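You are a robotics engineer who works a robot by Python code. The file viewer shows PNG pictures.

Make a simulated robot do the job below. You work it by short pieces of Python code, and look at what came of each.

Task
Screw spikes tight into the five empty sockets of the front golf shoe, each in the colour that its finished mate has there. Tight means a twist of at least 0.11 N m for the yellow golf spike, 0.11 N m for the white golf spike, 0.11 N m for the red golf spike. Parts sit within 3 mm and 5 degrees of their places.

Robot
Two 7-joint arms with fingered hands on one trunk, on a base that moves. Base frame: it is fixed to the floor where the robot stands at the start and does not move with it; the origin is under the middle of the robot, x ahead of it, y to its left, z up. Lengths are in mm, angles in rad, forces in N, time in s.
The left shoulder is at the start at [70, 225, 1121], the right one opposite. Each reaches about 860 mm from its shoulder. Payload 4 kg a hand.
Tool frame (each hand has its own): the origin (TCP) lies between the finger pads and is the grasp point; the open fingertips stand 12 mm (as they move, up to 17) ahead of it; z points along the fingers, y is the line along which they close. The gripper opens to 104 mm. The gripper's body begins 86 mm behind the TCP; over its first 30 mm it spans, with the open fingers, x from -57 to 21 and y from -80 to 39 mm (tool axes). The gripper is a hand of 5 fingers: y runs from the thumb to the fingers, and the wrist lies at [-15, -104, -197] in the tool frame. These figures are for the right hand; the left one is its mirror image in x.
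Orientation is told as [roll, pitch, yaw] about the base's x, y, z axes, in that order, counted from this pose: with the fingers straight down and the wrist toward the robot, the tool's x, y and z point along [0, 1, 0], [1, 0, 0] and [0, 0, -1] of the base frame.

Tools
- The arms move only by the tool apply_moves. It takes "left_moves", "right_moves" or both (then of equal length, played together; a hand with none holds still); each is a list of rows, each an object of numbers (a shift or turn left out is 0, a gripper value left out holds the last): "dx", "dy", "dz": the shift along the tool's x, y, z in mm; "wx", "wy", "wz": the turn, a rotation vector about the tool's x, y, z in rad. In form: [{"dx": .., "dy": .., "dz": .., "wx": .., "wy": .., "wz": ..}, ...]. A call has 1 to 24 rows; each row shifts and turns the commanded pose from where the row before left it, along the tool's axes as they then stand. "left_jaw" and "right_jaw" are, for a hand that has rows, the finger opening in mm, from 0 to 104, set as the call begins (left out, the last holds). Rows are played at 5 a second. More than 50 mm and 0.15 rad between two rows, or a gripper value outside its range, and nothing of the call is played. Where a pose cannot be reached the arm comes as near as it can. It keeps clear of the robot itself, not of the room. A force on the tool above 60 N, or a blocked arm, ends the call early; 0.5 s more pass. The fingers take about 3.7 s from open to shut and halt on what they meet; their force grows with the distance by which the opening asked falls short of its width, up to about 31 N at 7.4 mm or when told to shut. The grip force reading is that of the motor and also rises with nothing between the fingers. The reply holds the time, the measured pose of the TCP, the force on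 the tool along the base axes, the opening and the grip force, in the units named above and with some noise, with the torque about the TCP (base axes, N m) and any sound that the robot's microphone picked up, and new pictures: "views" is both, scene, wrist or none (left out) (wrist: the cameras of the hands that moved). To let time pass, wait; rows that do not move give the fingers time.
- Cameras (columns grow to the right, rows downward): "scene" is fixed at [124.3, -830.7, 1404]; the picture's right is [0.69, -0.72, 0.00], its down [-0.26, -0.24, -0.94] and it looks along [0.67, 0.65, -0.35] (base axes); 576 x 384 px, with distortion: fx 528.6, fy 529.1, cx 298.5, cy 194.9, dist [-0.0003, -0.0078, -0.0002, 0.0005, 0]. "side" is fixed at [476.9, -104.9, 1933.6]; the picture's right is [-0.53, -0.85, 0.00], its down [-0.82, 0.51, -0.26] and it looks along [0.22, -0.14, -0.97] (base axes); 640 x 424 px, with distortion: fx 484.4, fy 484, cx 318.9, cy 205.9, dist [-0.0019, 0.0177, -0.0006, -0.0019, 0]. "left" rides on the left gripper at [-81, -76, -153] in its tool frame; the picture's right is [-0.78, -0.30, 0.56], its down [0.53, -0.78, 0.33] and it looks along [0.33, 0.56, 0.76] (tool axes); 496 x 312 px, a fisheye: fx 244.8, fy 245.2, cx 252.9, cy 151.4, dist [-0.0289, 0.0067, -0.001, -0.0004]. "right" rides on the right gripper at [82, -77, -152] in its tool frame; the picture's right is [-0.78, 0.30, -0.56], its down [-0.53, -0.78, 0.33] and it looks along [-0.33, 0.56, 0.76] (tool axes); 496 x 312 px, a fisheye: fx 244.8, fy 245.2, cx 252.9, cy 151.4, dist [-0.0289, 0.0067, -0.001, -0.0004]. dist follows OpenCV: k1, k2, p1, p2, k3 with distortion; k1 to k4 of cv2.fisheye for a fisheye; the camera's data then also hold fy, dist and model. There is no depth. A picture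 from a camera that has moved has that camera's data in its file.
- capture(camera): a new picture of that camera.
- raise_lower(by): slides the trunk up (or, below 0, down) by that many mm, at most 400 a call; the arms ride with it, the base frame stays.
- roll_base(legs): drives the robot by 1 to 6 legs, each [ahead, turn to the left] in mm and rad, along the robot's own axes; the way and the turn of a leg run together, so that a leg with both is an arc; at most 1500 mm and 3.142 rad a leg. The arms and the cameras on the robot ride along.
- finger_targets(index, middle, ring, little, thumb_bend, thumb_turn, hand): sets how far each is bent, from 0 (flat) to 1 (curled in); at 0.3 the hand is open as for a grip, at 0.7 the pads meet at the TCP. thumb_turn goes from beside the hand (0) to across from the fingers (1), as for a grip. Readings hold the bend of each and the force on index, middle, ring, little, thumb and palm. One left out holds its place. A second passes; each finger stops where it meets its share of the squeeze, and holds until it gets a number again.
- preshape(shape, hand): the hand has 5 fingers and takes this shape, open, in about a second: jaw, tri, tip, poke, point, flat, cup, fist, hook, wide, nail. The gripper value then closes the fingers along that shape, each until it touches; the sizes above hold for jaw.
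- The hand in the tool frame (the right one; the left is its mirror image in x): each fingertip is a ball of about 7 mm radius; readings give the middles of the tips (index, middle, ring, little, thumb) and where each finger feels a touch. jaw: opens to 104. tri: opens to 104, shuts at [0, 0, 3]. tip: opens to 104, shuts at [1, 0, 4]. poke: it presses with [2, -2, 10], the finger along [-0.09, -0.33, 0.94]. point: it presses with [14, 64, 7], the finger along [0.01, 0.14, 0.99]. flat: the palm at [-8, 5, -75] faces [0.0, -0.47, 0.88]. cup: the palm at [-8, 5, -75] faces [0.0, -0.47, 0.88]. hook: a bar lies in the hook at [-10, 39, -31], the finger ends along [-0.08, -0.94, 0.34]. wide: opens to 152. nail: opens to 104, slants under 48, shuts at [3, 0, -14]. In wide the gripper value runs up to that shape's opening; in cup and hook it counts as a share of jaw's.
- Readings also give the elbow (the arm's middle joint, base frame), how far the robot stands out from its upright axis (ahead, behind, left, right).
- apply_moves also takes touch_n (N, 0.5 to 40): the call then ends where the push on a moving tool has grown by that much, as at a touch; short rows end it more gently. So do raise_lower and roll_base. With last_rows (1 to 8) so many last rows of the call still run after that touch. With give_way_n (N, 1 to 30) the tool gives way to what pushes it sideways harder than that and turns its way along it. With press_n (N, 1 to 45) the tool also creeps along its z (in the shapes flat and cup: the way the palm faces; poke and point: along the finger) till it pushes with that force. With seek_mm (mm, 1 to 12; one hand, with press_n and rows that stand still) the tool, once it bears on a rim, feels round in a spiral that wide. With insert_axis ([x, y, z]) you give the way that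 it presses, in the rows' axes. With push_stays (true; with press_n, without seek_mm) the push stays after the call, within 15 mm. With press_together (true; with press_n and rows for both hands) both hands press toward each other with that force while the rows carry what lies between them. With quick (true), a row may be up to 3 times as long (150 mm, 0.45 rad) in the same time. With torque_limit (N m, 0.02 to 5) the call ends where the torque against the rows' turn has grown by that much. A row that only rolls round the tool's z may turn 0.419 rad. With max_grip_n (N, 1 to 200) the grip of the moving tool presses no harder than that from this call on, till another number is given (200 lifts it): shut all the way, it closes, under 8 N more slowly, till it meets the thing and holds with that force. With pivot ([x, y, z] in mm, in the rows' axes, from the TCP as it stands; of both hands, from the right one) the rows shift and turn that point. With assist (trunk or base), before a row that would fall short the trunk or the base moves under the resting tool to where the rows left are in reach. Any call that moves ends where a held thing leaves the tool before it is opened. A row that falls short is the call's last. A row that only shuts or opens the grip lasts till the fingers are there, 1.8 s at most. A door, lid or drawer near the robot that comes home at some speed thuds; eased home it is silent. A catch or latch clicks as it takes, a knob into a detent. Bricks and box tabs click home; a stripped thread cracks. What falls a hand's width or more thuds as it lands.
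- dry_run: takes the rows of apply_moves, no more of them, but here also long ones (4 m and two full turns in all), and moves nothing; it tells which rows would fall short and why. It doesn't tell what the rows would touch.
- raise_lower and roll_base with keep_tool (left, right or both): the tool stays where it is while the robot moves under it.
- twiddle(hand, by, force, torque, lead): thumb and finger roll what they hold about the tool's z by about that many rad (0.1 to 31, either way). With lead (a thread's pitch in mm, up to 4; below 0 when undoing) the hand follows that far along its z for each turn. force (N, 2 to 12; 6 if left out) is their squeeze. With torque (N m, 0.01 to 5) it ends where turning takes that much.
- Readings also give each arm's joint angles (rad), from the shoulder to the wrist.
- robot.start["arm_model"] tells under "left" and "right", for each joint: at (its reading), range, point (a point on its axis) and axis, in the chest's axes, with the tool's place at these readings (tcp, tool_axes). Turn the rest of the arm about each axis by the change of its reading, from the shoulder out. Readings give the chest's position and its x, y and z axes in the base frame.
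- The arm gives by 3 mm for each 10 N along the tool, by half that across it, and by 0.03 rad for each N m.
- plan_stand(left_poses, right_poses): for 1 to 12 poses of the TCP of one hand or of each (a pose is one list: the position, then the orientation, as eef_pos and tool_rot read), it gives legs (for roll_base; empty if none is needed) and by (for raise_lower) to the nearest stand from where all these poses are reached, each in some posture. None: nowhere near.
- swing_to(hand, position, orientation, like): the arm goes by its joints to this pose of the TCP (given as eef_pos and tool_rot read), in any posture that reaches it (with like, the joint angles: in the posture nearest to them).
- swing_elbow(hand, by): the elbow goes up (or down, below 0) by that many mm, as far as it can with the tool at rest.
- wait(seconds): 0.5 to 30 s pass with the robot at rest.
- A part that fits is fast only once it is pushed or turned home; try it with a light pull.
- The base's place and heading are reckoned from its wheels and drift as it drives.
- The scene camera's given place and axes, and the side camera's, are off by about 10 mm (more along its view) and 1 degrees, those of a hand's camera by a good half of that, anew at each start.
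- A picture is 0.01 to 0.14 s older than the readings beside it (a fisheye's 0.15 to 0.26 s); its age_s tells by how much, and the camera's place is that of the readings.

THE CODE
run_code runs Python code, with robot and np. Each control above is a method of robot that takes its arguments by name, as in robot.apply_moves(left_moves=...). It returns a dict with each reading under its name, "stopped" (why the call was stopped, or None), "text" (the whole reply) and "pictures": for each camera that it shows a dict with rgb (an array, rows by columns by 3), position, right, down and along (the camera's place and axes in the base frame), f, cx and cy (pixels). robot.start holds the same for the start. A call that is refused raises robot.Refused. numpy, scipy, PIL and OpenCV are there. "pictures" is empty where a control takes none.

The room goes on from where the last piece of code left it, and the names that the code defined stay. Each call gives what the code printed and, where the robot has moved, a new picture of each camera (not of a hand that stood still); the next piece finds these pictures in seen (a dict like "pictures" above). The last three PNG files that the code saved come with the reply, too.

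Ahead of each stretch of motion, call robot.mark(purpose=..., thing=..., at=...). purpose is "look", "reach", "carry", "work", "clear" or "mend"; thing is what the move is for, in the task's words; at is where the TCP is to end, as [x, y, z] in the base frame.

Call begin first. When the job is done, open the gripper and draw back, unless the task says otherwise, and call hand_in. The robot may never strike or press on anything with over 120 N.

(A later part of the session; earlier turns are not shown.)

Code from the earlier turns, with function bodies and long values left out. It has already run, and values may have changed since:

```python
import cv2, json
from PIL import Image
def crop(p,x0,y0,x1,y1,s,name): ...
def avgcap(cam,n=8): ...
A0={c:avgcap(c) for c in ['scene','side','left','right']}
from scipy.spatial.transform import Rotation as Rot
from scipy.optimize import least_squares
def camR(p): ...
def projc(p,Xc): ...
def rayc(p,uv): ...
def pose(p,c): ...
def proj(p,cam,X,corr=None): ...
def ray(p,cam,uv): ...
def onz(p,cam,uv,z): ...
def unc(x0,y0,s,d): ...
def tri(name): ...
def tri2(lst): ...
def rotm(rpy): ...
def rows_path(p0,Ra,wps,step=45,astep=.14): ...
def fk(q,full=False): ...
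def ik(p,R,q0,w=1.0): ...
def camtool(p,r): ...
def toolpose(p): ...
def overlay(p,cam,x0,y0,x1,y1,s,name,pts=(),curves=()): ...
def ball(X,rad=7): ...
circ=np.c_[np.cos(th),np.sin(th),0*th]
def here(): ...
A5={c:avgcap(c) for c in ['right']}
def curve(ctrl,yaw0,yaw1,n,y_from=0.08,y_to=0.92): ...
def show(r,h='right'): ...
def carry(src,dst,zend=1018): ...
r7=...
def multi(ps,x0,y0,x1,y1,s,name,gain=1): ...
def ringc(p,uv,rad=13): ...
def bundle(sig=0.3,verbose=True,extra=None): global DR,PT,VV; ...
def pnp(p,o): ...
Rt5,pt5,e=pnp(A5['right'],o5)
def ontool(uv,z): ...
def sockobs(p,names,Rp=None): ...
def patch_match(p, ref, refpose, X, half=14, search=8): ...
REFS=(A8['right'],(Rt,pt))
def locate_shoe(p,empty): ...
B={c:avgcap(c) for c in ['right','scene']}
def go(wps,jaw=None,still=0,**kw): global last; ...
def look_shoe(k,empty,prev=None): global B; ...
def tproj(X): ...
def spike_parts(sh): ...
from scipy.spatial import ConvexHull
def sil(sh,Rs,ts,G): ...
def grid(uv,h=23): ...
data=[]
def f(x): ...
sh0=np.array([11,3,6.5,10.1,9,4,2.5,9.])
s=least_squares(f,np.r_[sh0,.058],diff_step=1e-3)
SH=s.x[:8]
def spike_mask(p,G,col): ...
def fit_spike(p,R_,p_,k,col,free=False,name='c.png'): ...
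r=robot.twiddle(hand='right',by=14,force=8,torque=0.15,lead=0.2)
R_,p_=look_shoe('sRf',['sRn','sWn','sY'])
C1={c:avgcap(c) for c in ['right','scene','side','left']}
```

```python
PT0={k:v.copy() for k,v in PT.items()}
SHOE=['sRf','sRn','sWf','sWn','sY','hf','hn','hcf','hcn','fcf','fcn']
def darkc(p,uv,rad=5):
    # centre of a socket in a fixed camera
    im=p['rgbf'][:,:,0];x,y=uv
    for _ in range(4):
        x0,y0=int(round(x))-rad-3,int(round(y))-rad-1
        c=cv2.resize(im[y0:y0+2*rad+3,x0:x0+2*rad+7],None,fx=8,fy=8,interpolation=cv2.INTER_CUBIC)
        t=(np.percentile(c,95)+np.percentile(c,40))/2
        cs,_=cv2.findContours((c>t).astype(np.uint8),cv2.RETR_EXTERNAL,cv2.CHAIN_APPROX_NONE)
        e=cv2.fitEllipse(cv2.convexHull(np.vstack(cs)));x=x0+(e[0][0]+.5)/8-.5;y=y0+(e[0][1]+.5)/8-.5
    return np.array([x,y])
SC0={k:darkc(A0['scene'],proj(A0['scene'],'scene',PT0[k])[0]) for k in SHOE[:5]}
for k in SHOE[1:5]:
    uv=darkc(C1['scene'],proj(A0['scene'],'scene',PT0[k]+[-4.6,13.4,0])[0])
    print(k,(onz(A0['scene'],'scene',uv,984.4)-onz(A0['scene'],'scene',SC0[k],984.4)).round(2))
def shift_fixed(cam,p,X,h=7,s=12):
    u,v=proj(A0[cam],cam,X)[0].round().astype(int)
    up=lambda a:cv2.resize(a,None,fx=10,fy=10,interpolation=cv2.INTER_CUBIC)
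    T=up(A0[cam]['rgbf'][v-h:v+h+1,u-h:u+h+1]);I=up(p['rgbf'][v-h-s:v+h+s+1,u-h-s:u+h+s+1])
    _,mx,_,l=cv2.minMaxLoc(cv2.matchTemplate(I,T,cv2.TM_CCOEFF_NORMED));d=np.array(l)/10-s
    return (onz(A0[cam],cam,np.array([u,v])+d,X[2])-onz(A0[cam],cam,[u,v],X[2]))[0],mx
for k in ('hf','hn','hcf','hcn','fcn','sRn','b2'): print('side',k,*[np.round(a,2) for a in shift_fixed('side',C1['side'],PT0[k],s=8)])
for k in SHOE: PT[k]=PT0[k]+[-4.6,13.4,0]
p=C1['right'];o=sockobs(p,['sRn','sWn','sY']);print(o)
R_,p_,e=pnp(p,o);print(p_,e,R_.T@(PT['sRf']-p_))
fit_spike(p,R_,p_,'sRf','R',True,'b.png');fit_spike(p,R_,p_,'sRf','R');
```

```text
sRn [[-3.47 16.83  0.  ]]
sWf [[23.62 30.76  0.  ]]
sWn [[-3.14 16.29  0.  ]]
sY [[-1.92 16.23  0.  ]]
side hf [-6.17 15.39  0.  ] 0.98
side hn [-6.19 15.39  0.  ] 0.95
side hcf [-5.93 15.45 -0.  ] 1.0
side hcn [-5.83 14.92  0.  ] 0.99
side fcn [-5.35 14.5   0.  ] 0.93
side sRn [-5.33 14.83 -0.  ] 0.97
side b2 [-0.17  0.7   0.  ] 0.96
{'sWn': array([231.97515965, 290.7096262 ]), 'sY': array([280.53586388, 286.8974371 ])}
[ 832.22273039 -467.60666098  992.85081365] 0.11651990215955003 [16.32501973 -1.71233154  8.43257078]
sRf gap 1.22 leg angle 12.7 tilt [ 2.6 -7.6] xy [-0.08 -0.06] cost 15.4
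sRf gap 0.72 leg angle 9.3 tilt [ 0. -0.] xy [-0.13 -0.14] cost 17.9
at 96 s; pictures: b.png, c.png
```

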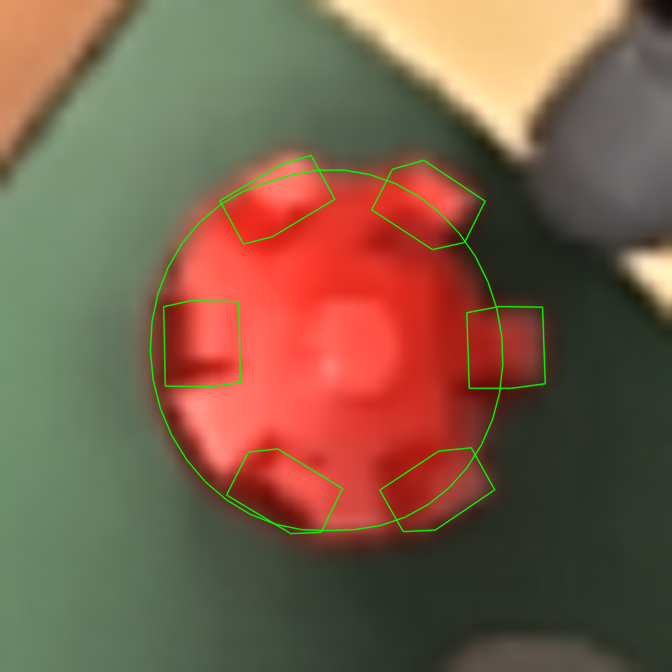

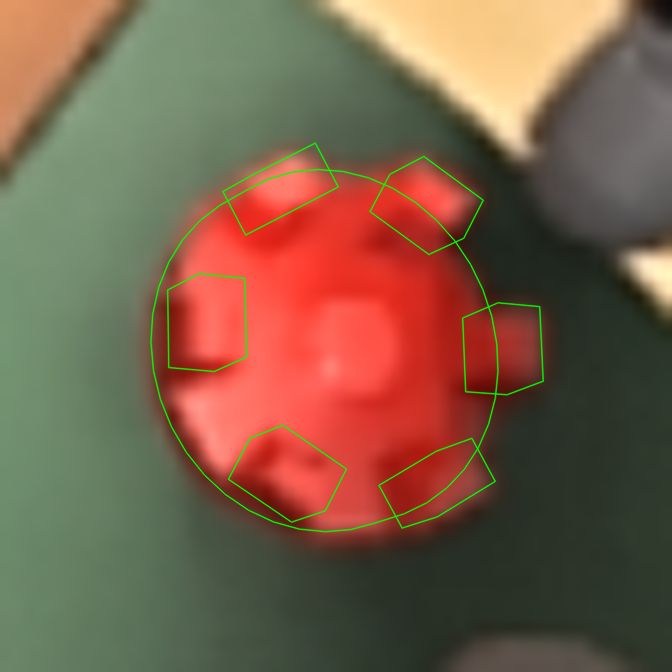

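```python
SHP=np.array([-4.5,15.3,0.008])  # shoe: shift of the point O, turn
O=np.array([803.,-467.,0])
def set_shoe(s):
    global SHP
    SHP=np.array(s,float)
    for k in SHOE: PT[k]=Rot.from_rotvec([0,0,s[2]]).apply(PT0[k]-O)+O+[s[0],s[1],0]
set_shoe(SHP)
def rect(q,pz,X,g,rot=0):
    gx,gy=np.meshgrid(g,g);W=X+Rot.from_rotvec([0,0,rot]).apply(np.c_[gx.ravel(),gy.ravel(),0*gx.ravel()])
    uv=tproj((W-pz[1])@pz[0]).reshape(gx.shape+(2,)).astype(np.float32)
    return cv2.remap(q['rgbf'],uv[...,0],uv[...,1],cv2.INTER_CUBIC)
ST=.2
TM={k:rect(*REFS,PT0[k],np.arange(-h,h+.01,ST)) for k,h in dict(hf=14,hn=14,fcn=10,sRn=9,mRn=14,mb1=10,mb2=10).items()}
def find(p,pz,k,search=7):
    T=TM['sRn' if k[0]=='s' else k];h=(T.shape[0]-1)/2*ST
    I=rect(p,pz,PT[k],np.arange(-h-search,h+search+.01,ST))
    _,mx,_,l=cv2.minMaxLoc(cv2.matchTemplate(I,T,cv2.TM_CCOEFF_NORMED));d=np.array(l)*ST-search
    return tproj((PT[k]+[d[0],d[1],0]-pz[1])@pz[0])[0],mx
def locate_shoe(p,empty,rr=None,verbose=True):
    rr=rr or r
    R_=rotm(rr['right_tool_rot'])@RB;pr=(np.array(rr['right_eef_pos'])+toolpose(p)[1])/2+[0.2,0.7,0]
    o={}
    for k in list(empty)+['hf','hn','fcn','mRn','mb1','mb2']:
        uv0=tproj((PT[k]-pr)@R_)[0]
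        if 12<uv0[0]<480 and 10<uv0[1]<302:
            uv,mx=find(p,(R_,pr),k)
            if mx>.85:o[k]=uv
    sg=np.array([.15 if k[0]=='s' else .2 if k[0]=='m' else .4 for k in o])[:,None];U=np.array(list(o.values()));s0=SHP.copy()
    def f(x):
        set_shoe(x[6:]);X=np.array([PT[k] for k in o])
        return np.r_[((tproj((X-pr-x[:3])@(Rot.from_rotvec(x[3:6]).as_matrix()@R_))-U)/sg).ravel(),x[:3]/.6,x[3:6]/.001,(x[6:]-s0)/[10,10,.1]]
    s=least_squares(f,np.r_[np.zeros(6),s0],loss='soft_l1',f_scale=2,x_scale=[1,1,1,.003,.003,.003,1,1,.01]);set_shoe(s.x[6:])
    R_=Rot.from_rotvec(s.x[3:6]).as_matrix()@R_;p_=pr+s.x[:3]
    if verbose: print('used',list(o),'rms %.2f'%np.sqrt(np.mean(s.fun[:-9]**2)),'tool',p_.round(2),'read',pr.round(2),'shoe',SHP.round(3))
    return R_,p_
RB=rotm(r7['right_tool_rot']).T@REFS[1][0];print(Rot.from_matrix(RB).as_rotvec())
R_,p_=locate_shoe(C1['right'],['sRn','sWn','sY']);print(R_.T@(PT['sRf']-p_),PT['sRf'])
fit_spike(C1['right'],R_,p_,'sRf','R',True,'b.png');fit_spike(C1['right'],R_,p_,'sRf','R');
# can the left hand steady the heel?
for yaw in (-0.6,-0.9,-1.2):
  for pos in ([790,-280,995],[770,-335,995],[795,-385,978]):
    rows=rows_path(r['left_eef_pos'],rotm(r['left_tool_rot']),[(pos,[0,0,yaw])],step=5000,astep=5)
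    print(yaw,pos,robot.dry_run(left_moves=rows)['text'].split('\n')[0])
```

```text
[-0.00093736 -0.00049275 -0.00150023]
used ['sRn', 'sWn', 'sY', 'hf', 'hn', 'mRn', 'mb1', 'mb2'] rms 1.28 tool [ 831.49 -465.17  994.42] read [ 830.51 -466.1   995.02] shoe [-5.271 15.318  0.003]
[15.8664624  -1.78647039 10.02107918] [ 825.82679131 -450.24386076  984.39247844]
sRf gap 2.30 leg angle 11.1 tilt [-0.4 -5.5] xy [-0.05  0.01] cost 14.1
sRf gap 1.88 leg angle 9.7 tilt [-0. -0.] xy [-0.08 -0.02] cost 15.6
-0.6 [790, -280, 995] left hand would fall short: row 1 (row 1: the arm would meet the robot's body; short by 13.0 mm and 0.017 rad; no clear posture reaches the last pose from here; it does with the base 100.0 mm ahead and 0.0 to the left; it does with the tool turned by [-0.14, -0.209, 0.0] rad about the base axes; with assist the robot looks for a place from which the rows are in reach)
-0.6 [770, -335, 995] left hand would fall short: row 1 (row 1: the arm would meet the robot's body; short by 73.0 mm and 0.087 rad; no clear posture reaches the last pose from here; it does with the tool turned by [-0.297, -0.436, 0.0] rad about the base axes; with assist the robot looks for a place from which the rows are in reach)
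-0.6 [795, -385, 978] left hand would fall short: row 1 (row 1: the arm would meet the robot's body; short by 140.0 mm and 0.157 rad; no clear posture reaches the last pose from here; with assist the robot looks for a place from which the rows are in reach)
-0.9 [790, -280, 995] left hand would fall short: row 1 (row 1: the arm would meet the robot's body; short by 3.0 mm and 0.0 rad; no clear posture reaches the last pose from here; it does with the base 100.0 mm ahead and 0.0 to the left; it does with the tool turned by [-0.035, -0.262, 0.0] rad about the base axes; with assist the robot looks for a place from which the rows are in reach)
-0.9 [770, -335, 995] left hand would fall short: row 1 (row 1: the arm would meet the robot's body; short by 57.0 mm and 0.105 rad; no clear posture reaches the last pose from here; it does with the tool turned by [-0.401, -0.332, 0.0] rad about the base axes; with assist the robot looks for a place from which the rows are in reach)
-0.9 [795, -385, 978] left hand would fall short: row 1 (row 1: the arm would meet the robot's body; short by 126.0 mm and 0.192 rad; no clear posture reaches the last pose from here; with assist the robot looks for a place from which the rows are in reach)
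-1.2 [790, -280, 995] left hand would fall short: row 1 (row 1: the arm would meet the robot's body; short by 9.0 mm and 0.017 rad; no clear posture reaches the last pose from here; it does with the base 100.0 mm ahead and 0.0 to the left; it does with the tool turned by [-0.105, -0.244, 0.0] rad about the base axes; with assist the robot looks for a place from which the rows are in reach)
-1.2 [770, -335, 995] left hand would fall short: row 1 (row 1: the arm would meet the robot's body; short by 55.0 mm and 0.14 rad; no clear posture reaches the last pose from here; it does with the tool turned by [-0.209, -0.471, 0.0] rad about the base axes; with assist the robot looks for a place from which the rows are in reach)
-1.2 [795, -385, 978] left hand would fall short: row 1 (row 1: the arm would meet the robot's body; short by 123.0 mm and 0.262 rad; no clear posture reaches the last pose from here; with assist the robot looks for a place from which the rows are in reach)
at 96 s; pictures: scene, side, b.png, c.png
```

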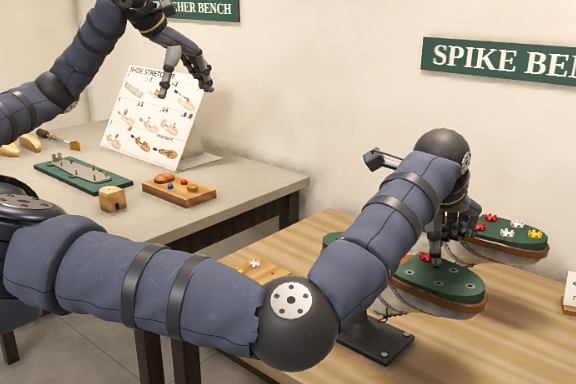

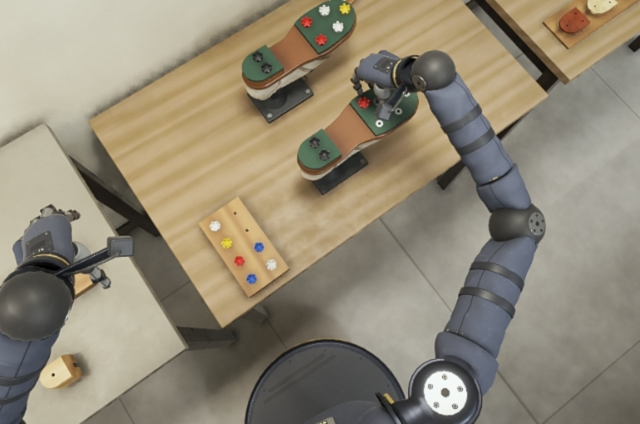

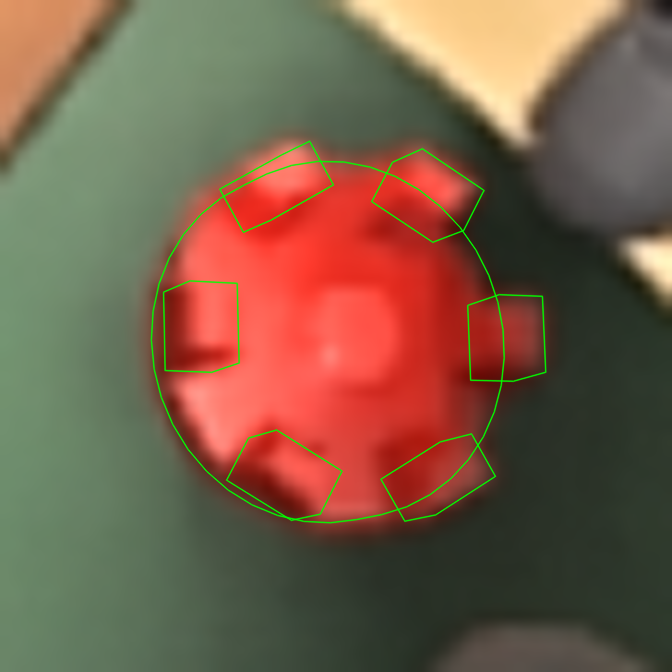

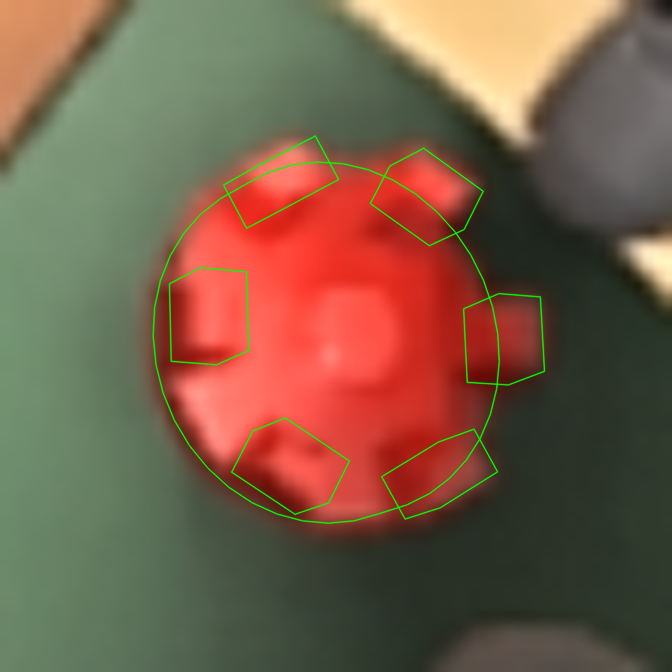

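```python
robot.mark(purpose='mend',thing='front golf shoe',at=[831,-466,995])
rows=[dict(dx=1,dy=-1.3,dz=-1.0),dict(dx=3,dy=-0.3,dz=-0.5),dict(dx=5),dict(dx=4.5,dz=0.4),dict(dx=2.1,dz=0.5),{},{}]
r=robot.apply_moves(right_moves=rows,right_jaw=34); show(r)
def look_shoe(k,empty,col=None,scene=False):
    global B,R_,p_
    old=B['right'];B={c:avgcap(c,5) for c in ['right']+(['scene'] if scene else [])}
    R_,p_=locate_shoe(B['right'],empty);e=R_.T@(PT[k]-p_);print('socket in tool',e.round(2))
    multi([old,B['right']],205,160,270,235,8,'a.png',1.0 if col=='W' else 1.4)
    if scene:
        u,v=proj(A0['scene'],'scene',PT[k])[0].round().astype(int)
        crop(B['scene'],u-40,v-45,u+40,v+25,9,'b.png')
    if col: fit_spike(B['right'],R_,p_,k,col)
    return e
e=look_shoe('sRf',['sRn','sWn','sY'],'R')
```

```text
t 98.0 stopped: None
   right_eef_pos: [826.4, -451.4, 996.0]
   right_tool_rot: [-0.002, 0.003, 0.248]
   right_force: [0.0, 0.3, -0.4]
   right_mean force: [-0.11, 0.82, 0.2]
   right_wrist_torque: [-0.01, 0.0, -0.02]
   right_gripper_width: 33.7
   right_gripper_force: 0.0
   right_finger forces: [0.1, 0.0, 0.0, 0.0, 0.1, 0.0]
   right_fingertips: [[-0.1, 23.7, 3.9], [-8.1, -2.7, -47.6], [-25.2, -7.3, -54.7], [-36.1, -8.1, -61.7], [-0.4, -25.4, 3.5]]
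   right_joint angles: [1.223, 1.121, -0.822, 1.386, 1.384, -1.318, -0.089]
used ['sRn', 'sWn', 'sY', 'hf', 'hn', 'fcn', 'mRn', 'mb1', 'mb2'] rms 1.05 tool [ 826.92 -450.33  994.48] read [ 826.79 -450.58  996.12] shoe [-4.921 15.055  0.002]
socket in tool [-0.01 -0.77 10.09]
sRf gap 1.42 leg angle 10.7 tilt [-0. -0.] xy [-0.06  0.02] cost 21.1
at 98 s; pictures: scene, right, side, a.png, c.png
```

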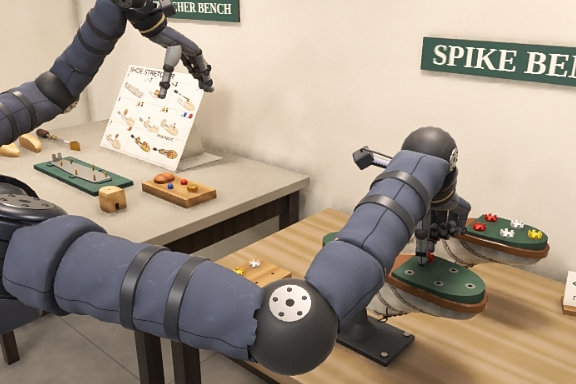

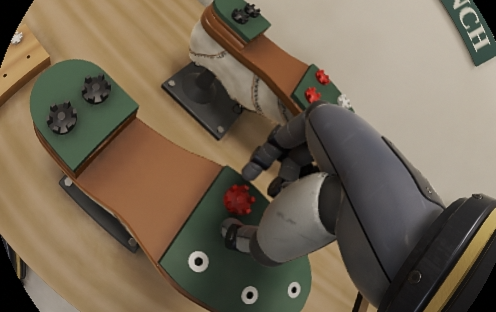

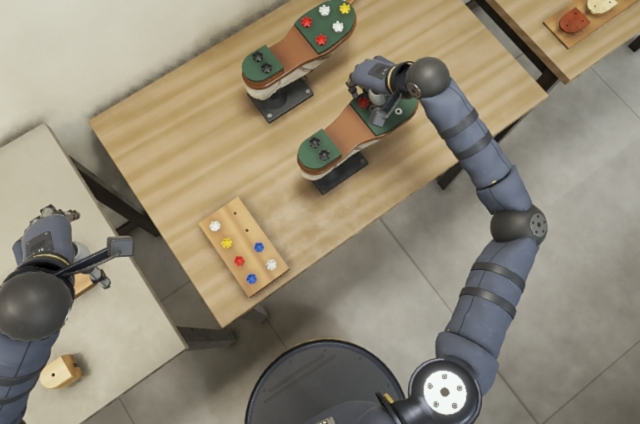

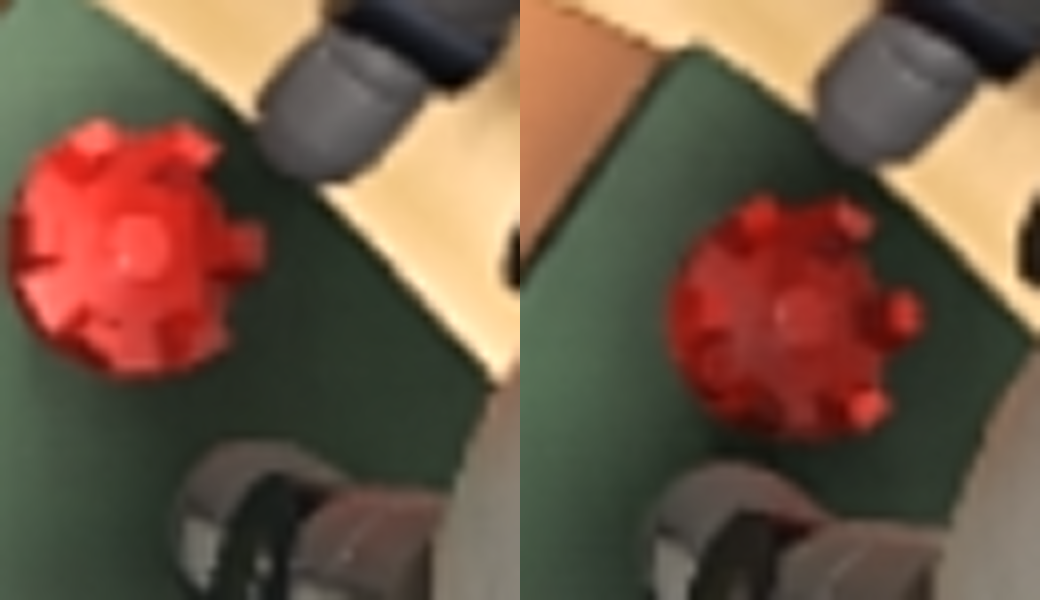

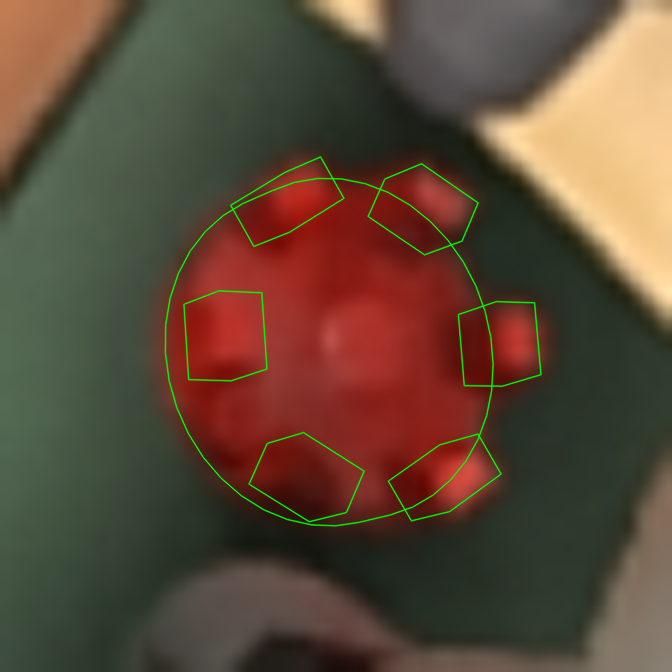

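```python
r=robot.apply_moves(right_moves=[dict(dz=0.6),{},{},{}],right_jaw=0,max_grip_n=14); show(r)
r=robot.apply_moves(right_moves=[dict(dx=-15.8/8,dy=1/8)]*8+[{}]*3,touch_n=9); show(r)
e=look_shoe('sRf',['sRn','sWn','sY'],scene=True)
```

```text
t 100.0 stopped: None
   right_eef_pos: [826.9, -451.6, 996.3]
   right_tool_rot: [-0.002, 0.001, 0.248]
   right_force: [1.9, -0.1, 1.0]
   right_mean force: [1.6, -0.34, 0.58]
   right_wrist_torque: [-0.03, 0.0, -0.01]
   right_gripper_width: 17.5
   right_gripper_force: 14.1
   right_finger forces: [12.9, 0.0, 0.1, 0.0, 11.8, 0.0]
   right_fingertips: [[2.2, 14.2, 4.1], [-9.1, -2.7, -57.8], [-24.3, -5.9, -64.1], [-37.3, -7.6, -69.3], [0.1, -17.1, 1.5]]
   right_touch: [[1.7, 9.7, 4.1], -, -, -, [1.4, -12.1, 4.1]]
   right_joint angles: [1.223, 1.119, -0.822, 1.384, 1.382, -1.319, -0.089]
t 102.5 stopped: None
   right_eef_pos: [830.0, -465.4, 995.1]
   right_tool_rot: [-0.003, 0.004, 0.254]
   right_force: [-0.8, 1.9, 0.0]
   right_mean force: [-1.49, 2.16, 0.42]
   right_wrist_torque: [0.05, 0.05, 0.05]
   right_gripper_width: 16.6
   right_gripper_force: 14.1
   right_finger forces: [12.8, 0.1, 0.0, 0.0, 13.5, 0.1]
   right_fingertips: [[0.1, 13.8, 3.7], [-8.8, -1.7, -58.8], [-24.4, -4.2, -65.6], [-36.6, -6.6, -71.1], [1.1, -18.2, 2.8]]
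   right_touch: [[0.0, 10.4, 3.9], -, -, -, [1.1, -12.9, 4.0]]
   right_joint angles: [1.232, 1.107, -0.817, 1.316, 1.393, -1.325, -0.152]
used ['mRn', 'mb1', 'mb2'] rms 0.67 tool [ 830.36 -464.51  995.05] read [ 830.53 -464.53  995.15] shoe [-4.921 15.055  0.002]
socket in tool [14.61 -0.49 10.62]
at 102 s; pictures: scene, right, side, a.png, b.png
```

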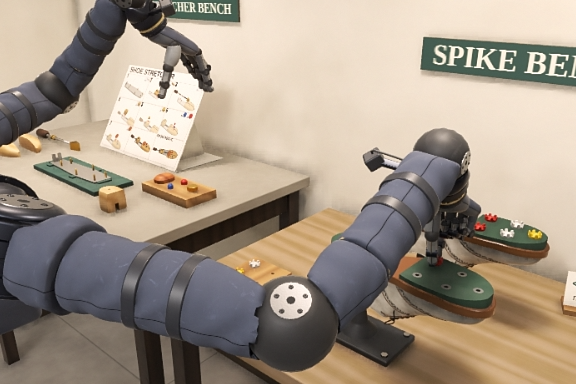

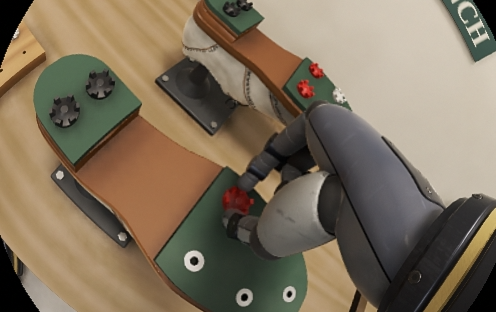

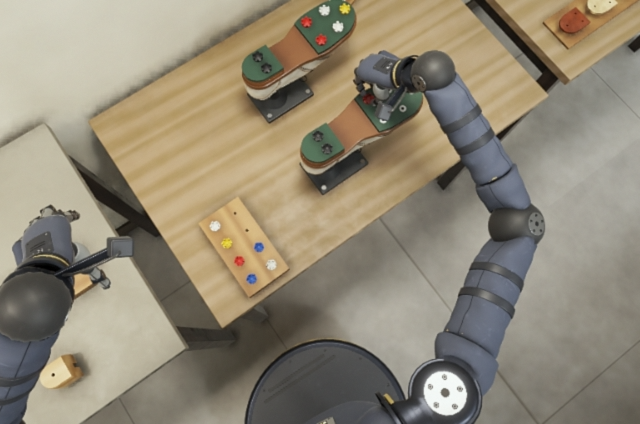

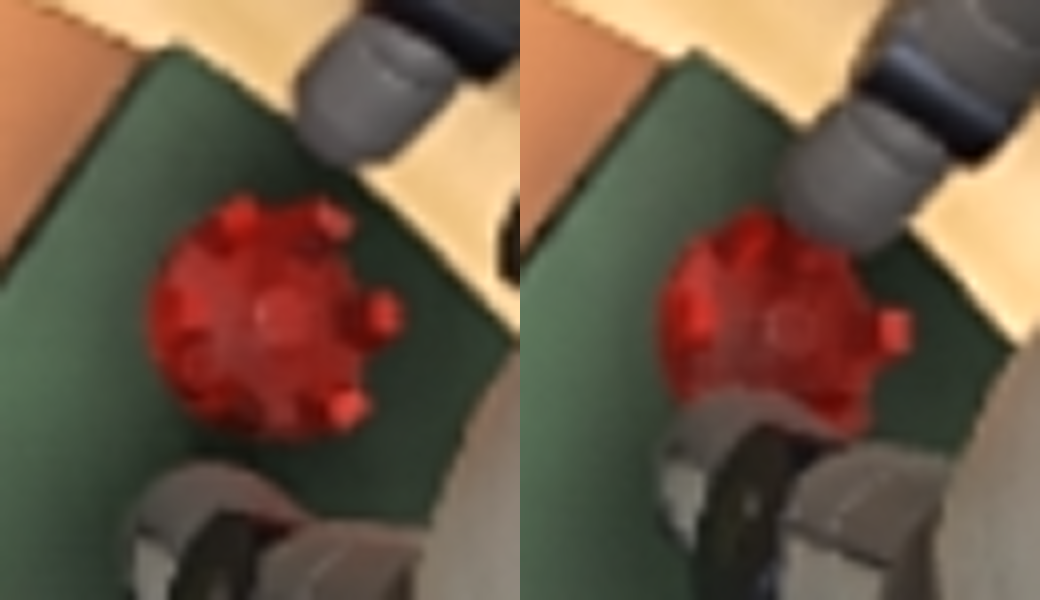

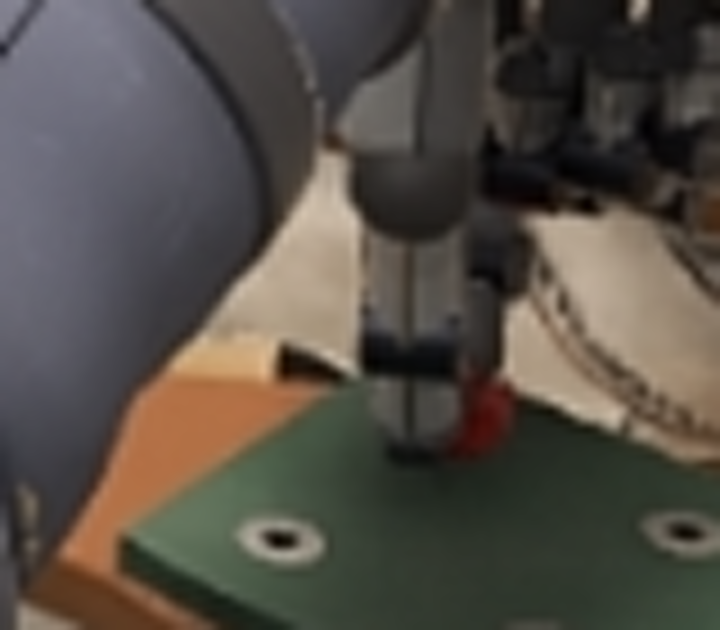

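```python
set_shoe([-2,1.5,-0.025])
e=look_shoe('sRf',['sRn','sWn','sY'])
print(PT['sRf'])
```

```text
used ['sRn', 'sWn', 'sY', 'hf', 'hn', 'fcn', 'mRn', 'mb1', 'mb2'] rms 0.54 tool [ 830.51 -464.52  994.76] read [ 830.53 -464.53  995.15] shoe [-2.869  2.334 -0.036]
socket in tool [ 0.79 -2.1  10.37]
[ 828.26341186 -464.31648065  984.39247844]
at 102 s; pictures: a.png
```

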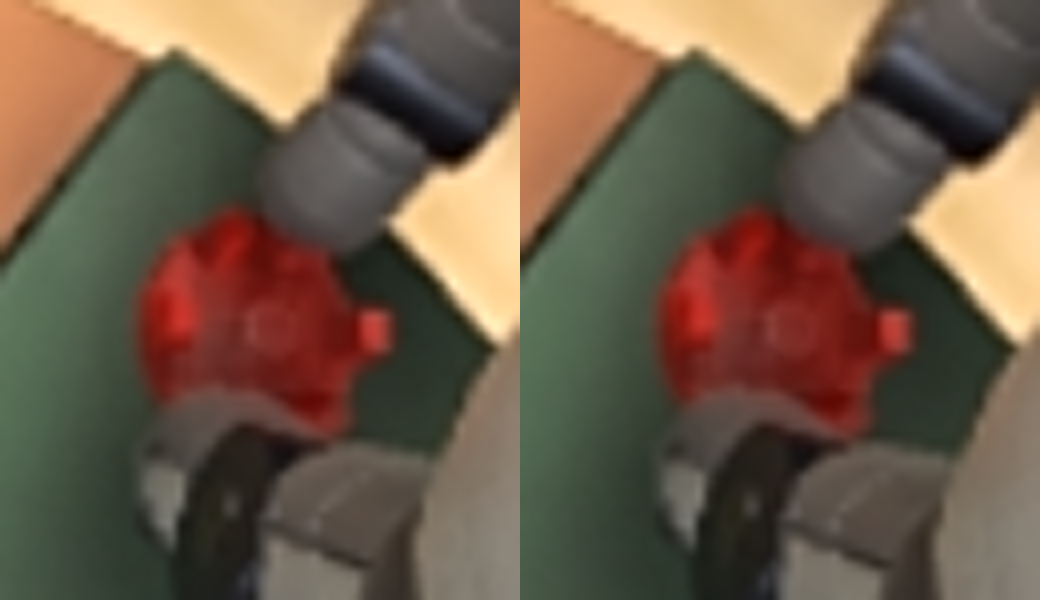

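```python
robot.mark(purpose='work',thing='red golf spike',at=[828.5,-464.5,994.5])
r=robot.apply_moves(right_moves=[dict(dx=1.3,dy=-1.7)]); 
r=robot.twiddle(hand='right',by=3.0,force=3.5,lead=0.2); show(r)
e=look_shoe('sRf',['sRn','sWn','sY'],'R')
```

```text
t 107.8 stopped: it turns too hard, or the strokes slip, at about 0.12 N m
   right_eef_pos: [829.1, -464.8, 994.6]
   right_tool_rot: [-0.003, 0.002, 0.254]
   right_force: [-0.2, 0.9, -0.3]
   right_wrist_torque: [0.0, -0.02, -0.01]
   right_gripper_width: 26.0
   right_gripper_force: 0.0
   right_finger forces: [0.0, 0.0, 0.0, 0.0, 0.0, 0.0]
   right_fingertips: [[0.0, 19.0, 3.5], [-9.0, -2.0, -51.4], [-25.1, -5.3, -59.1], [-35.9, -7.0, -64.9], [1.0, -22.3, 4.0]]
   right_joint angles: [1.229, 1.114, -0.815, 1.33, 1.393, -1.321, -0.143]
   fingers rolled: 0.995
   strokes: 2
   stopped: it turns too hard, or the strokes slip, at about 0.12 N m
used ['sRn', 'sWn', 'sY', 'hf', 'hn', 'fcn', 'mRn', 'mb1', 'mb2'] rms 0.60 tool [ 828.94 -464.16  994.13] read [ 828.82 -464.13  994.31] shoe [-5.218  3.37  -0.05 ]
socket in tool [ 1.28 -2.8   9.74]
sRf gap 1.26 leg angle 5.3 tilt [ 0. -0.] xy [-0.05 -0.02] cost 25.8
at 108 s; pictures: scene, right, side, a.png, c.png
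```

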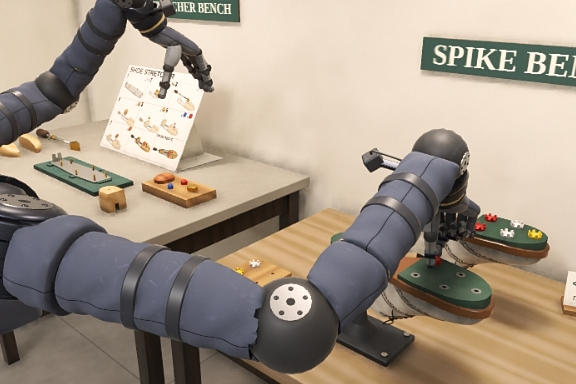

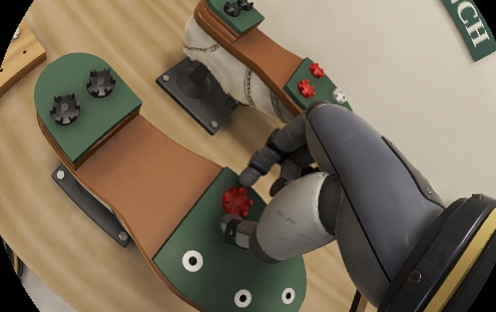

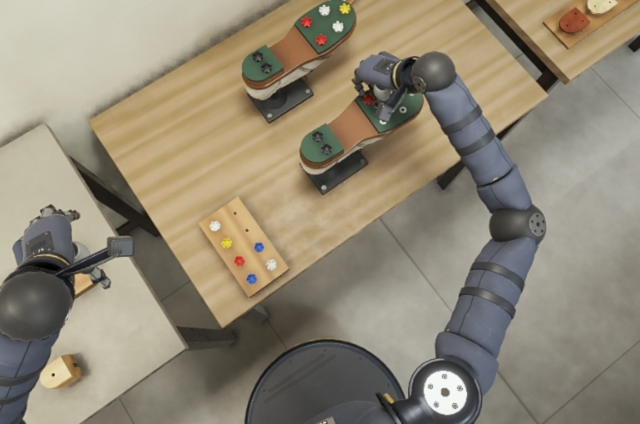

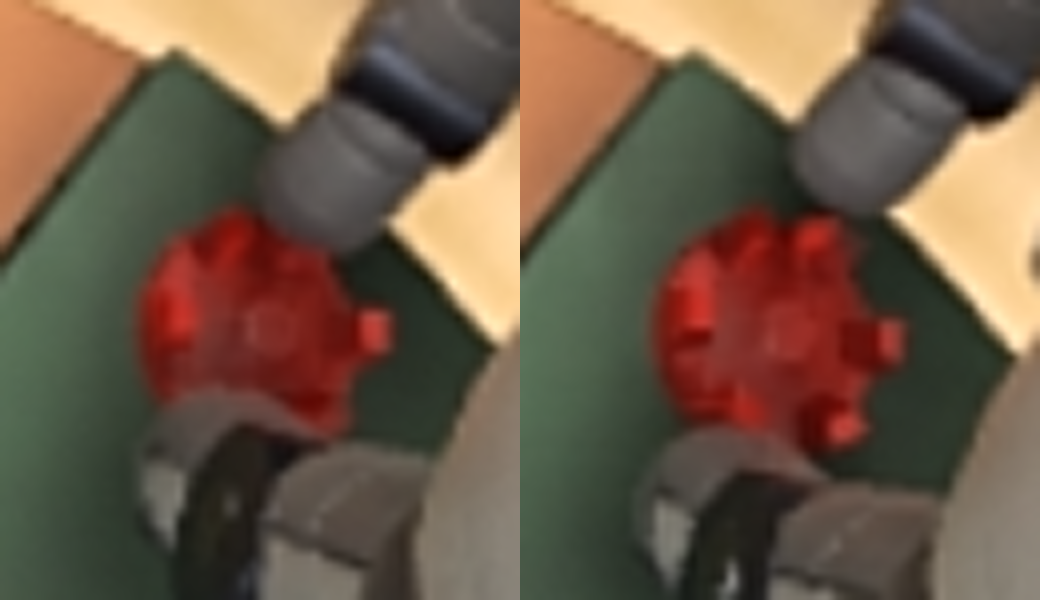

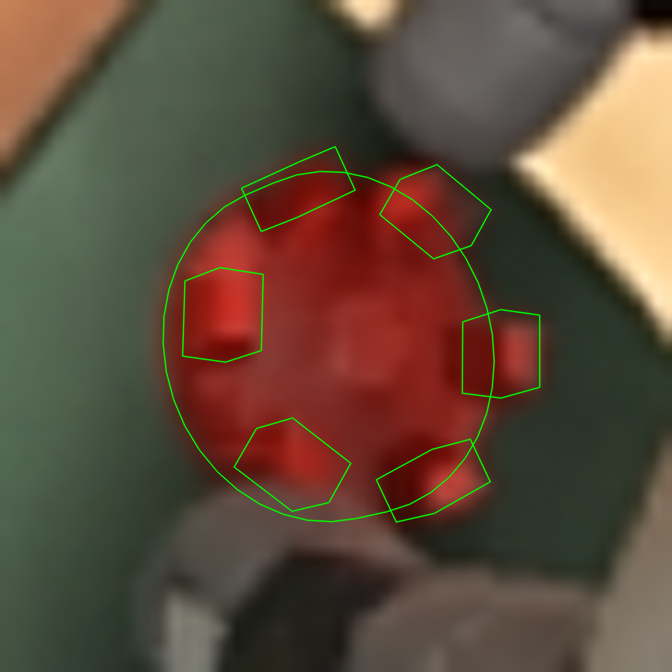

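```python
print({k:PT0[k].round(2) for k in ['hf','hn','mRf','mRn','mWn','mY','mhn','mhf','R2','R1','H']})
def sil_g(sh,pf,Rs,ts,G,blur=.42):
    D=np.full(len(G),1e9)
    for q in spike_parts(sh):
        E=ConvexHull(pf(q@Rs.T+ts)).equations
        D=np.minimum(D,(G@E[:,:2].T+E[:,2]).max(1))
    return 1/(1+np.exp(np.clip(D/blur,-30,30)))
def draw_model(p,pf,X,ang,h=14,s=20,gain=1.2):
    u,v=pf(X+[0,0,4])[0].round().astype(int);cv=[]
    for q in spike_parts(SH):
        uv=pf(Rot.from_rotvec([0,0,ang]).apply(q)+X);cv.append(uv[ConvexHull(uv).vertices])
    overlay(dict(rgb=np.clip(p['rgbf']*gain,0,255).astype(np.uint8)),'x',u-h,v-h,u+h,v+h,s,'t.jpg',curves=cv);return np.array(Image.open('t.jpg'))
sC1=[-5.0,15.15,0.002]
W=lambda k,s:Rot.from_rotvec([0,0,s[2]]).apply(PT0[k]-O)+O+[s[0],s[1],0]
offs=[darkc(C1['scene'],proj(A0['scene'],'scene',W(k,sC1))[0])-proj(A0['scene'],'scene',W(k,sC1))[0] for k in('sRn','sWn','sY')];print(np.round(offs,2))
print({k:(SC0[k]-proj(A0['scene'],'scene',PT0[k])[0]).round(2) for k in SC0})
off=np.mean(offs,0)
pf=lambda X:proj(A0['scene'],'scene',X)+off
pf0=lambda X:proj(A0['scene'],'scene',X)
ims=[draw_model(C1['scene'],pf,W('sRf',sC1),np.radians(10.5),s=16),draw_model(C1['scene'],pf,np.r_[PT0['mRn'][:2],984.4],.063,s=16),draw_model(A0['scene'],pf0,np.r_[PT0['hf'][:2],984.4],.063,s=16)]
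Image.fromarray(np.hstack(ims)).save('a.png')
pf=lambda X:tproj((X-p_)@R_)
ims=[draw_model(B['right'],pf,PT['sRf'],np.radians(5.3),22,11),draw_model(B['right'],pf,np.r_[PT['hf'][:2],984.4],.013,22,11,1.8),draw_model(A5['right'],lambda X:tproj((X-pt5)@Rt5),np.r_[PT['R2'][:2],824.4],.063,22,11)]
Image.fromarray(np.hstack(ims)).save('b.png')
```

```text
{'hf': array([ 811.03, -330.49,  987.56]), 'hn': array([ 777.14, -332.41,  987.72]), 'mRf': array([1057.32, -452.21,  988.39]), 'mRn': array([1002.36, -455.74,  988.15]), 'mWn': array([1010.04, -505.11,  989.2 ]), 'mY': array([1040.64, -543.26,  989.29]), 'mhn': array([1004.95, -318.61,  988.66]), 'mhf': array([1038.96, -316.89,  988.49]), 'R2': array([ 760.37, -103.38,  828.68]), 'R1': array([707.3 , -53.26, 828.69]), 'H': array([810.08, -99.97, 824.35])}
[[-0.44 -0.69]
 [-0.26 -0.79]
 [ 0.28 -0.97]]
{'sRf': array([ 3.08, -8.2 ]), 'sRn': array([-0.03,  0.05]), 'sWf': array([ 5.57, -2.85]), 'sWn': array([-0.15, -0.07]), 'sY': array([0.03, 0.02])}
at 108 s; pictures: a.png, b.png
```

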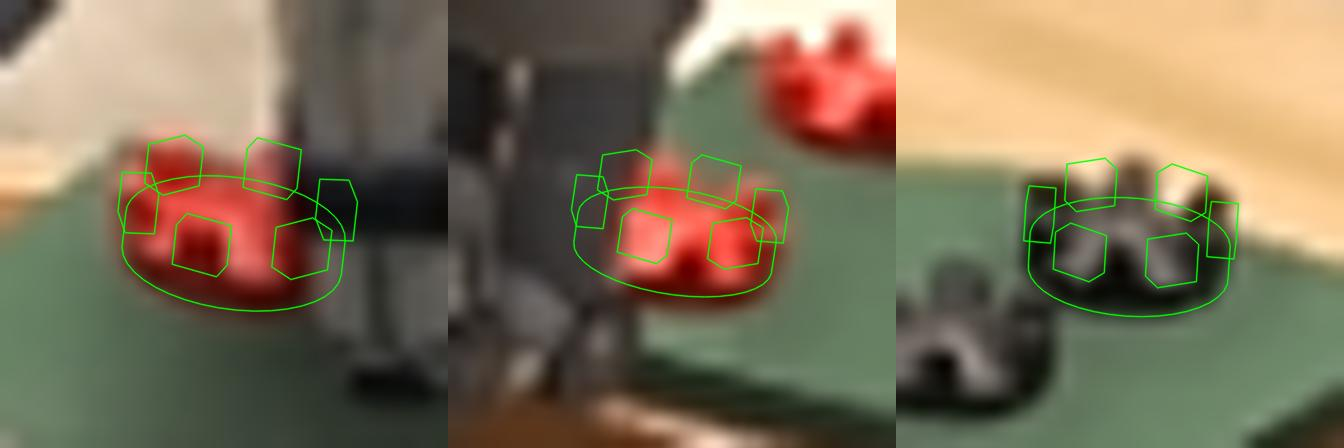

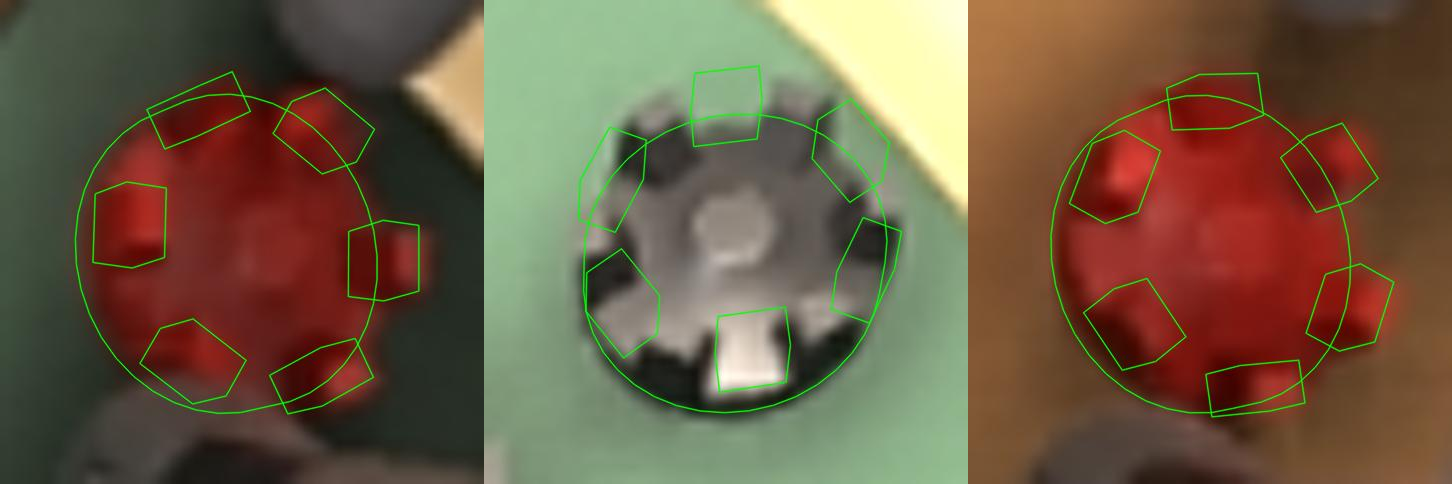

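```python
r=robot.apply_moves(right_moves=[dict(dx=1.1,dy=-2.0,dz=-1.2)])
r=robot.apply_moves(right_moves=[{}],right_jaw=0,max_grip_n=24); show(r)
r=robot.apply_moves(right_moves=[{}]*4,press_n=6); show(r)
e=look_shoe('sRf',['sRn','sWn','sY'],scene=True)
```

```text
t 109.8 stopped: None
   right_eef_pos: [828.6, -464.7, 999.6]
   right_tool_rot: [0.0, -0.003, 0.252]
   right_force: [1.1, -1.1, 4.9]
   right_mean force: [1.01, -0.28, 1.69]
   right_wrist_torque: [0.05, -0.02, -0.08]
   right_gripper_width: 13.7
   right_gripper_force: 23.4
   right_finger forces: [25.3, 0.0, 0.0, 0.0, 25.5, 0.0]
   right_fingertips: [[1.5, 9.1, 3.2], [-8.5, -4.4, -52.8], [-24.9, -7.4, -61.1], [-36.6, -7.6, -66.6], [-0.4, -10.4, 1.1]]
   right_touch: [[-1.9, 10.6, 9.1], -, -, -, [-2.8, -11.7, 8.9]]
   right_joint angles: [1.23, 1.117, -0.812, 1.337, 1.395, -1.323, -0.138]
t 110.8 stopped: None
   right_eef_pos: [828.6, -465.0, 999.6]
   right_tool_rot: [-0.002, -0.006, 0.251]
   right_force: [3.4, -1.7, 5.4]
   right_mean force: [3.11, -1.15, 5.52]
   right_wrist_torque: [0.05, -0.1, -0.07]
   right_gripper_width: 12.8
   right_gripper_force: 23.6
   right_finger forces: [31.3, 0.0, 0.1, 0.0, 30.2, 0.0]
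   right_fingertips: [[1.0, 10.4, 3.3], [-8.3, -2.3, -57.8], [-25.1, -4.6, -64.9], [-36.4, -6.0, -70.9], [0.5, -10.7, 0.9]]
   right_touch: [[-0.8, 10.1, 9.1], -, -, -, [-1.3, -10.8, 9.0]]
   right_joint angles: [1.227, 1.121, -0.81, 1.34, 1.396, -1.319, -0.138]
used ['sRn', 'sWn', 'sY', 'hf', 'hn', 'fcn', 'mRn', 'mb1', 'mb2'] rms 0.67 tool [ 828.26 -463.66  998.45] read [ 828.31 -464.45  999.68] shoe [-4.759  3.224 -0.048]
socket in tool [ 0.4  -1.96 14.04]
at 111 s; pictures: scene, right, side, a.png, b.png
```

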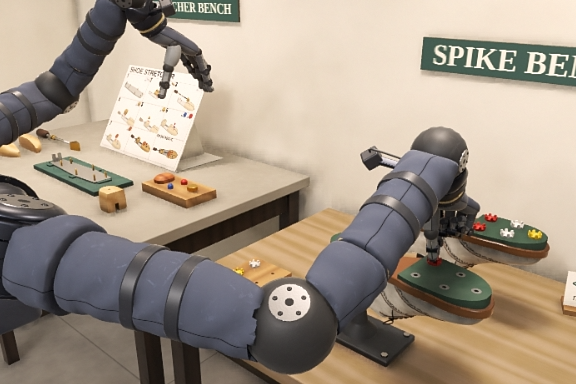

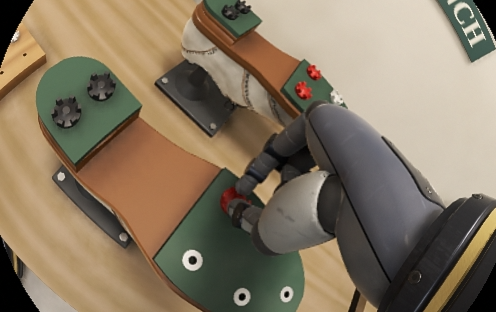

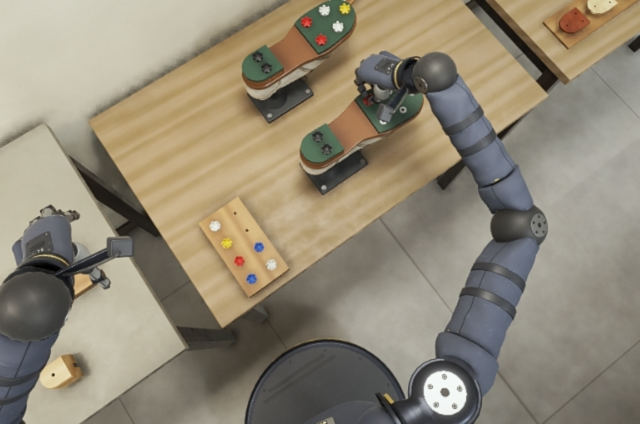

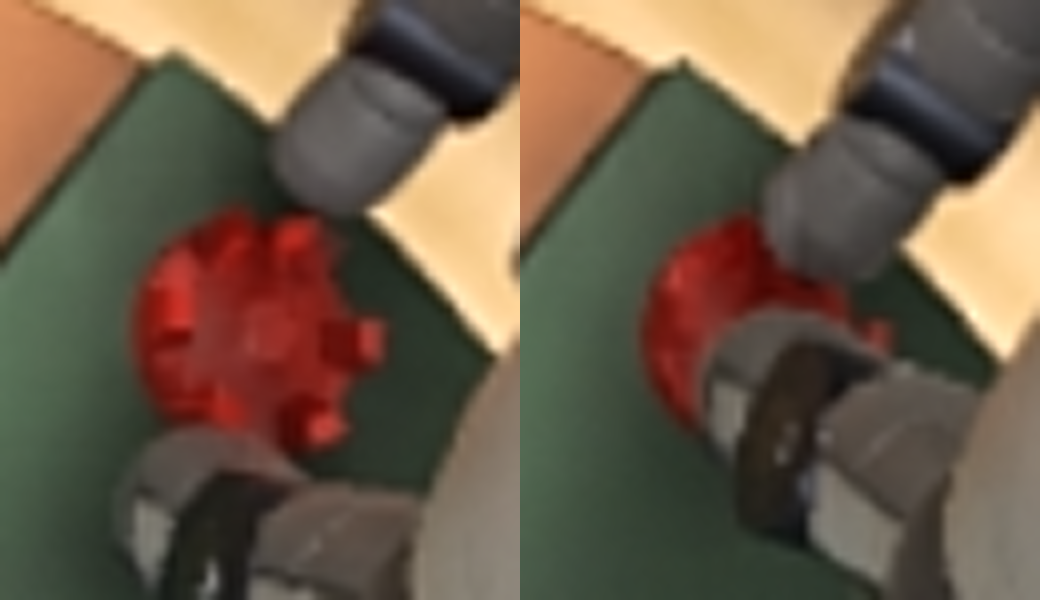

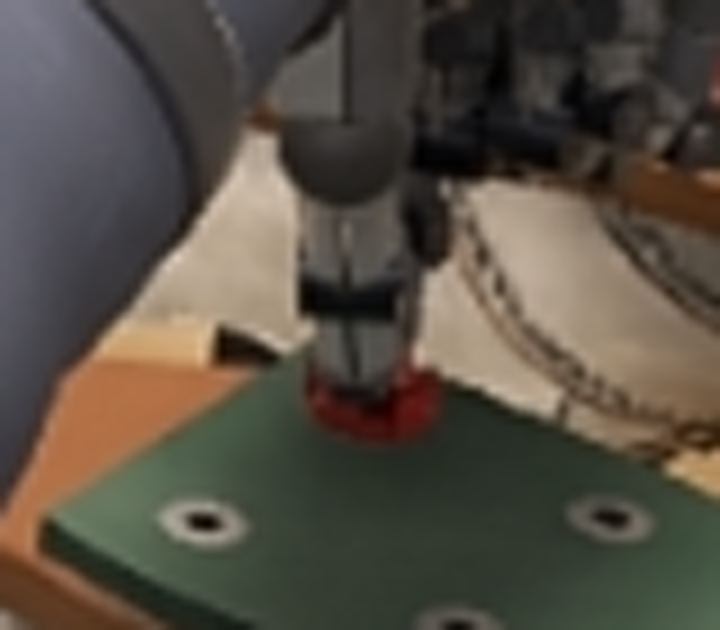

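```python
r=robot.apply_moves(right_moves=[dict(wz=0.04,dy=0.0)]*5+[{}],press_n=6,torque_limit=0.22); show(r)
e=look_shoe('sRf',['sRn','sWn','sY'],scene=True)
```

```text
t 112.2 stopped: None
   right_eef_pos: [827.8, -464.0, 998.8]
   right_tool_rot: [-0.001, -0.005, 0.06]
   right_force: [2.7, 1.8, 5.5]
   right_wrist_torque: [0.03, -0.11, 0.09]
   right_gripper_width: 12.7
   right_gripper_force: 24.1
   right_finger forces: [31.4, 0.0, 0.0, 0.1, 23.8, 0.0]
   right_fingertips: [[1.7, 9.5, 3.2], [-8.3, -2.3, -57.8], [-25.1, -4.6, -64.9], [-36.4, -6.0, -70.9], [-3.1, -9.7, 1.2]]
   right_touch: [[-1.1, 10.0, 8.9], -, -, -, [-1.8, -13.4, 9.0]]
   right_joint angles: [1.223, 1.133, -0.827, 1.419, 1.269, -1.316, 0.119]
used ['sRn', 'sWn', 'sY', 'hf', 'hn', 'fcn', 'mRn', 'mb1', 'mb2'] rms 0.58 tool [ 828.28 -460.94  998.57] read [ 827.96 -462.38  998.45] shoe [-5.055  5.058 -0.057]
socket in tool [-1.07 -2.36 14.16]
at 112 s; pictures: scene, right, side, a.png, b.png
```

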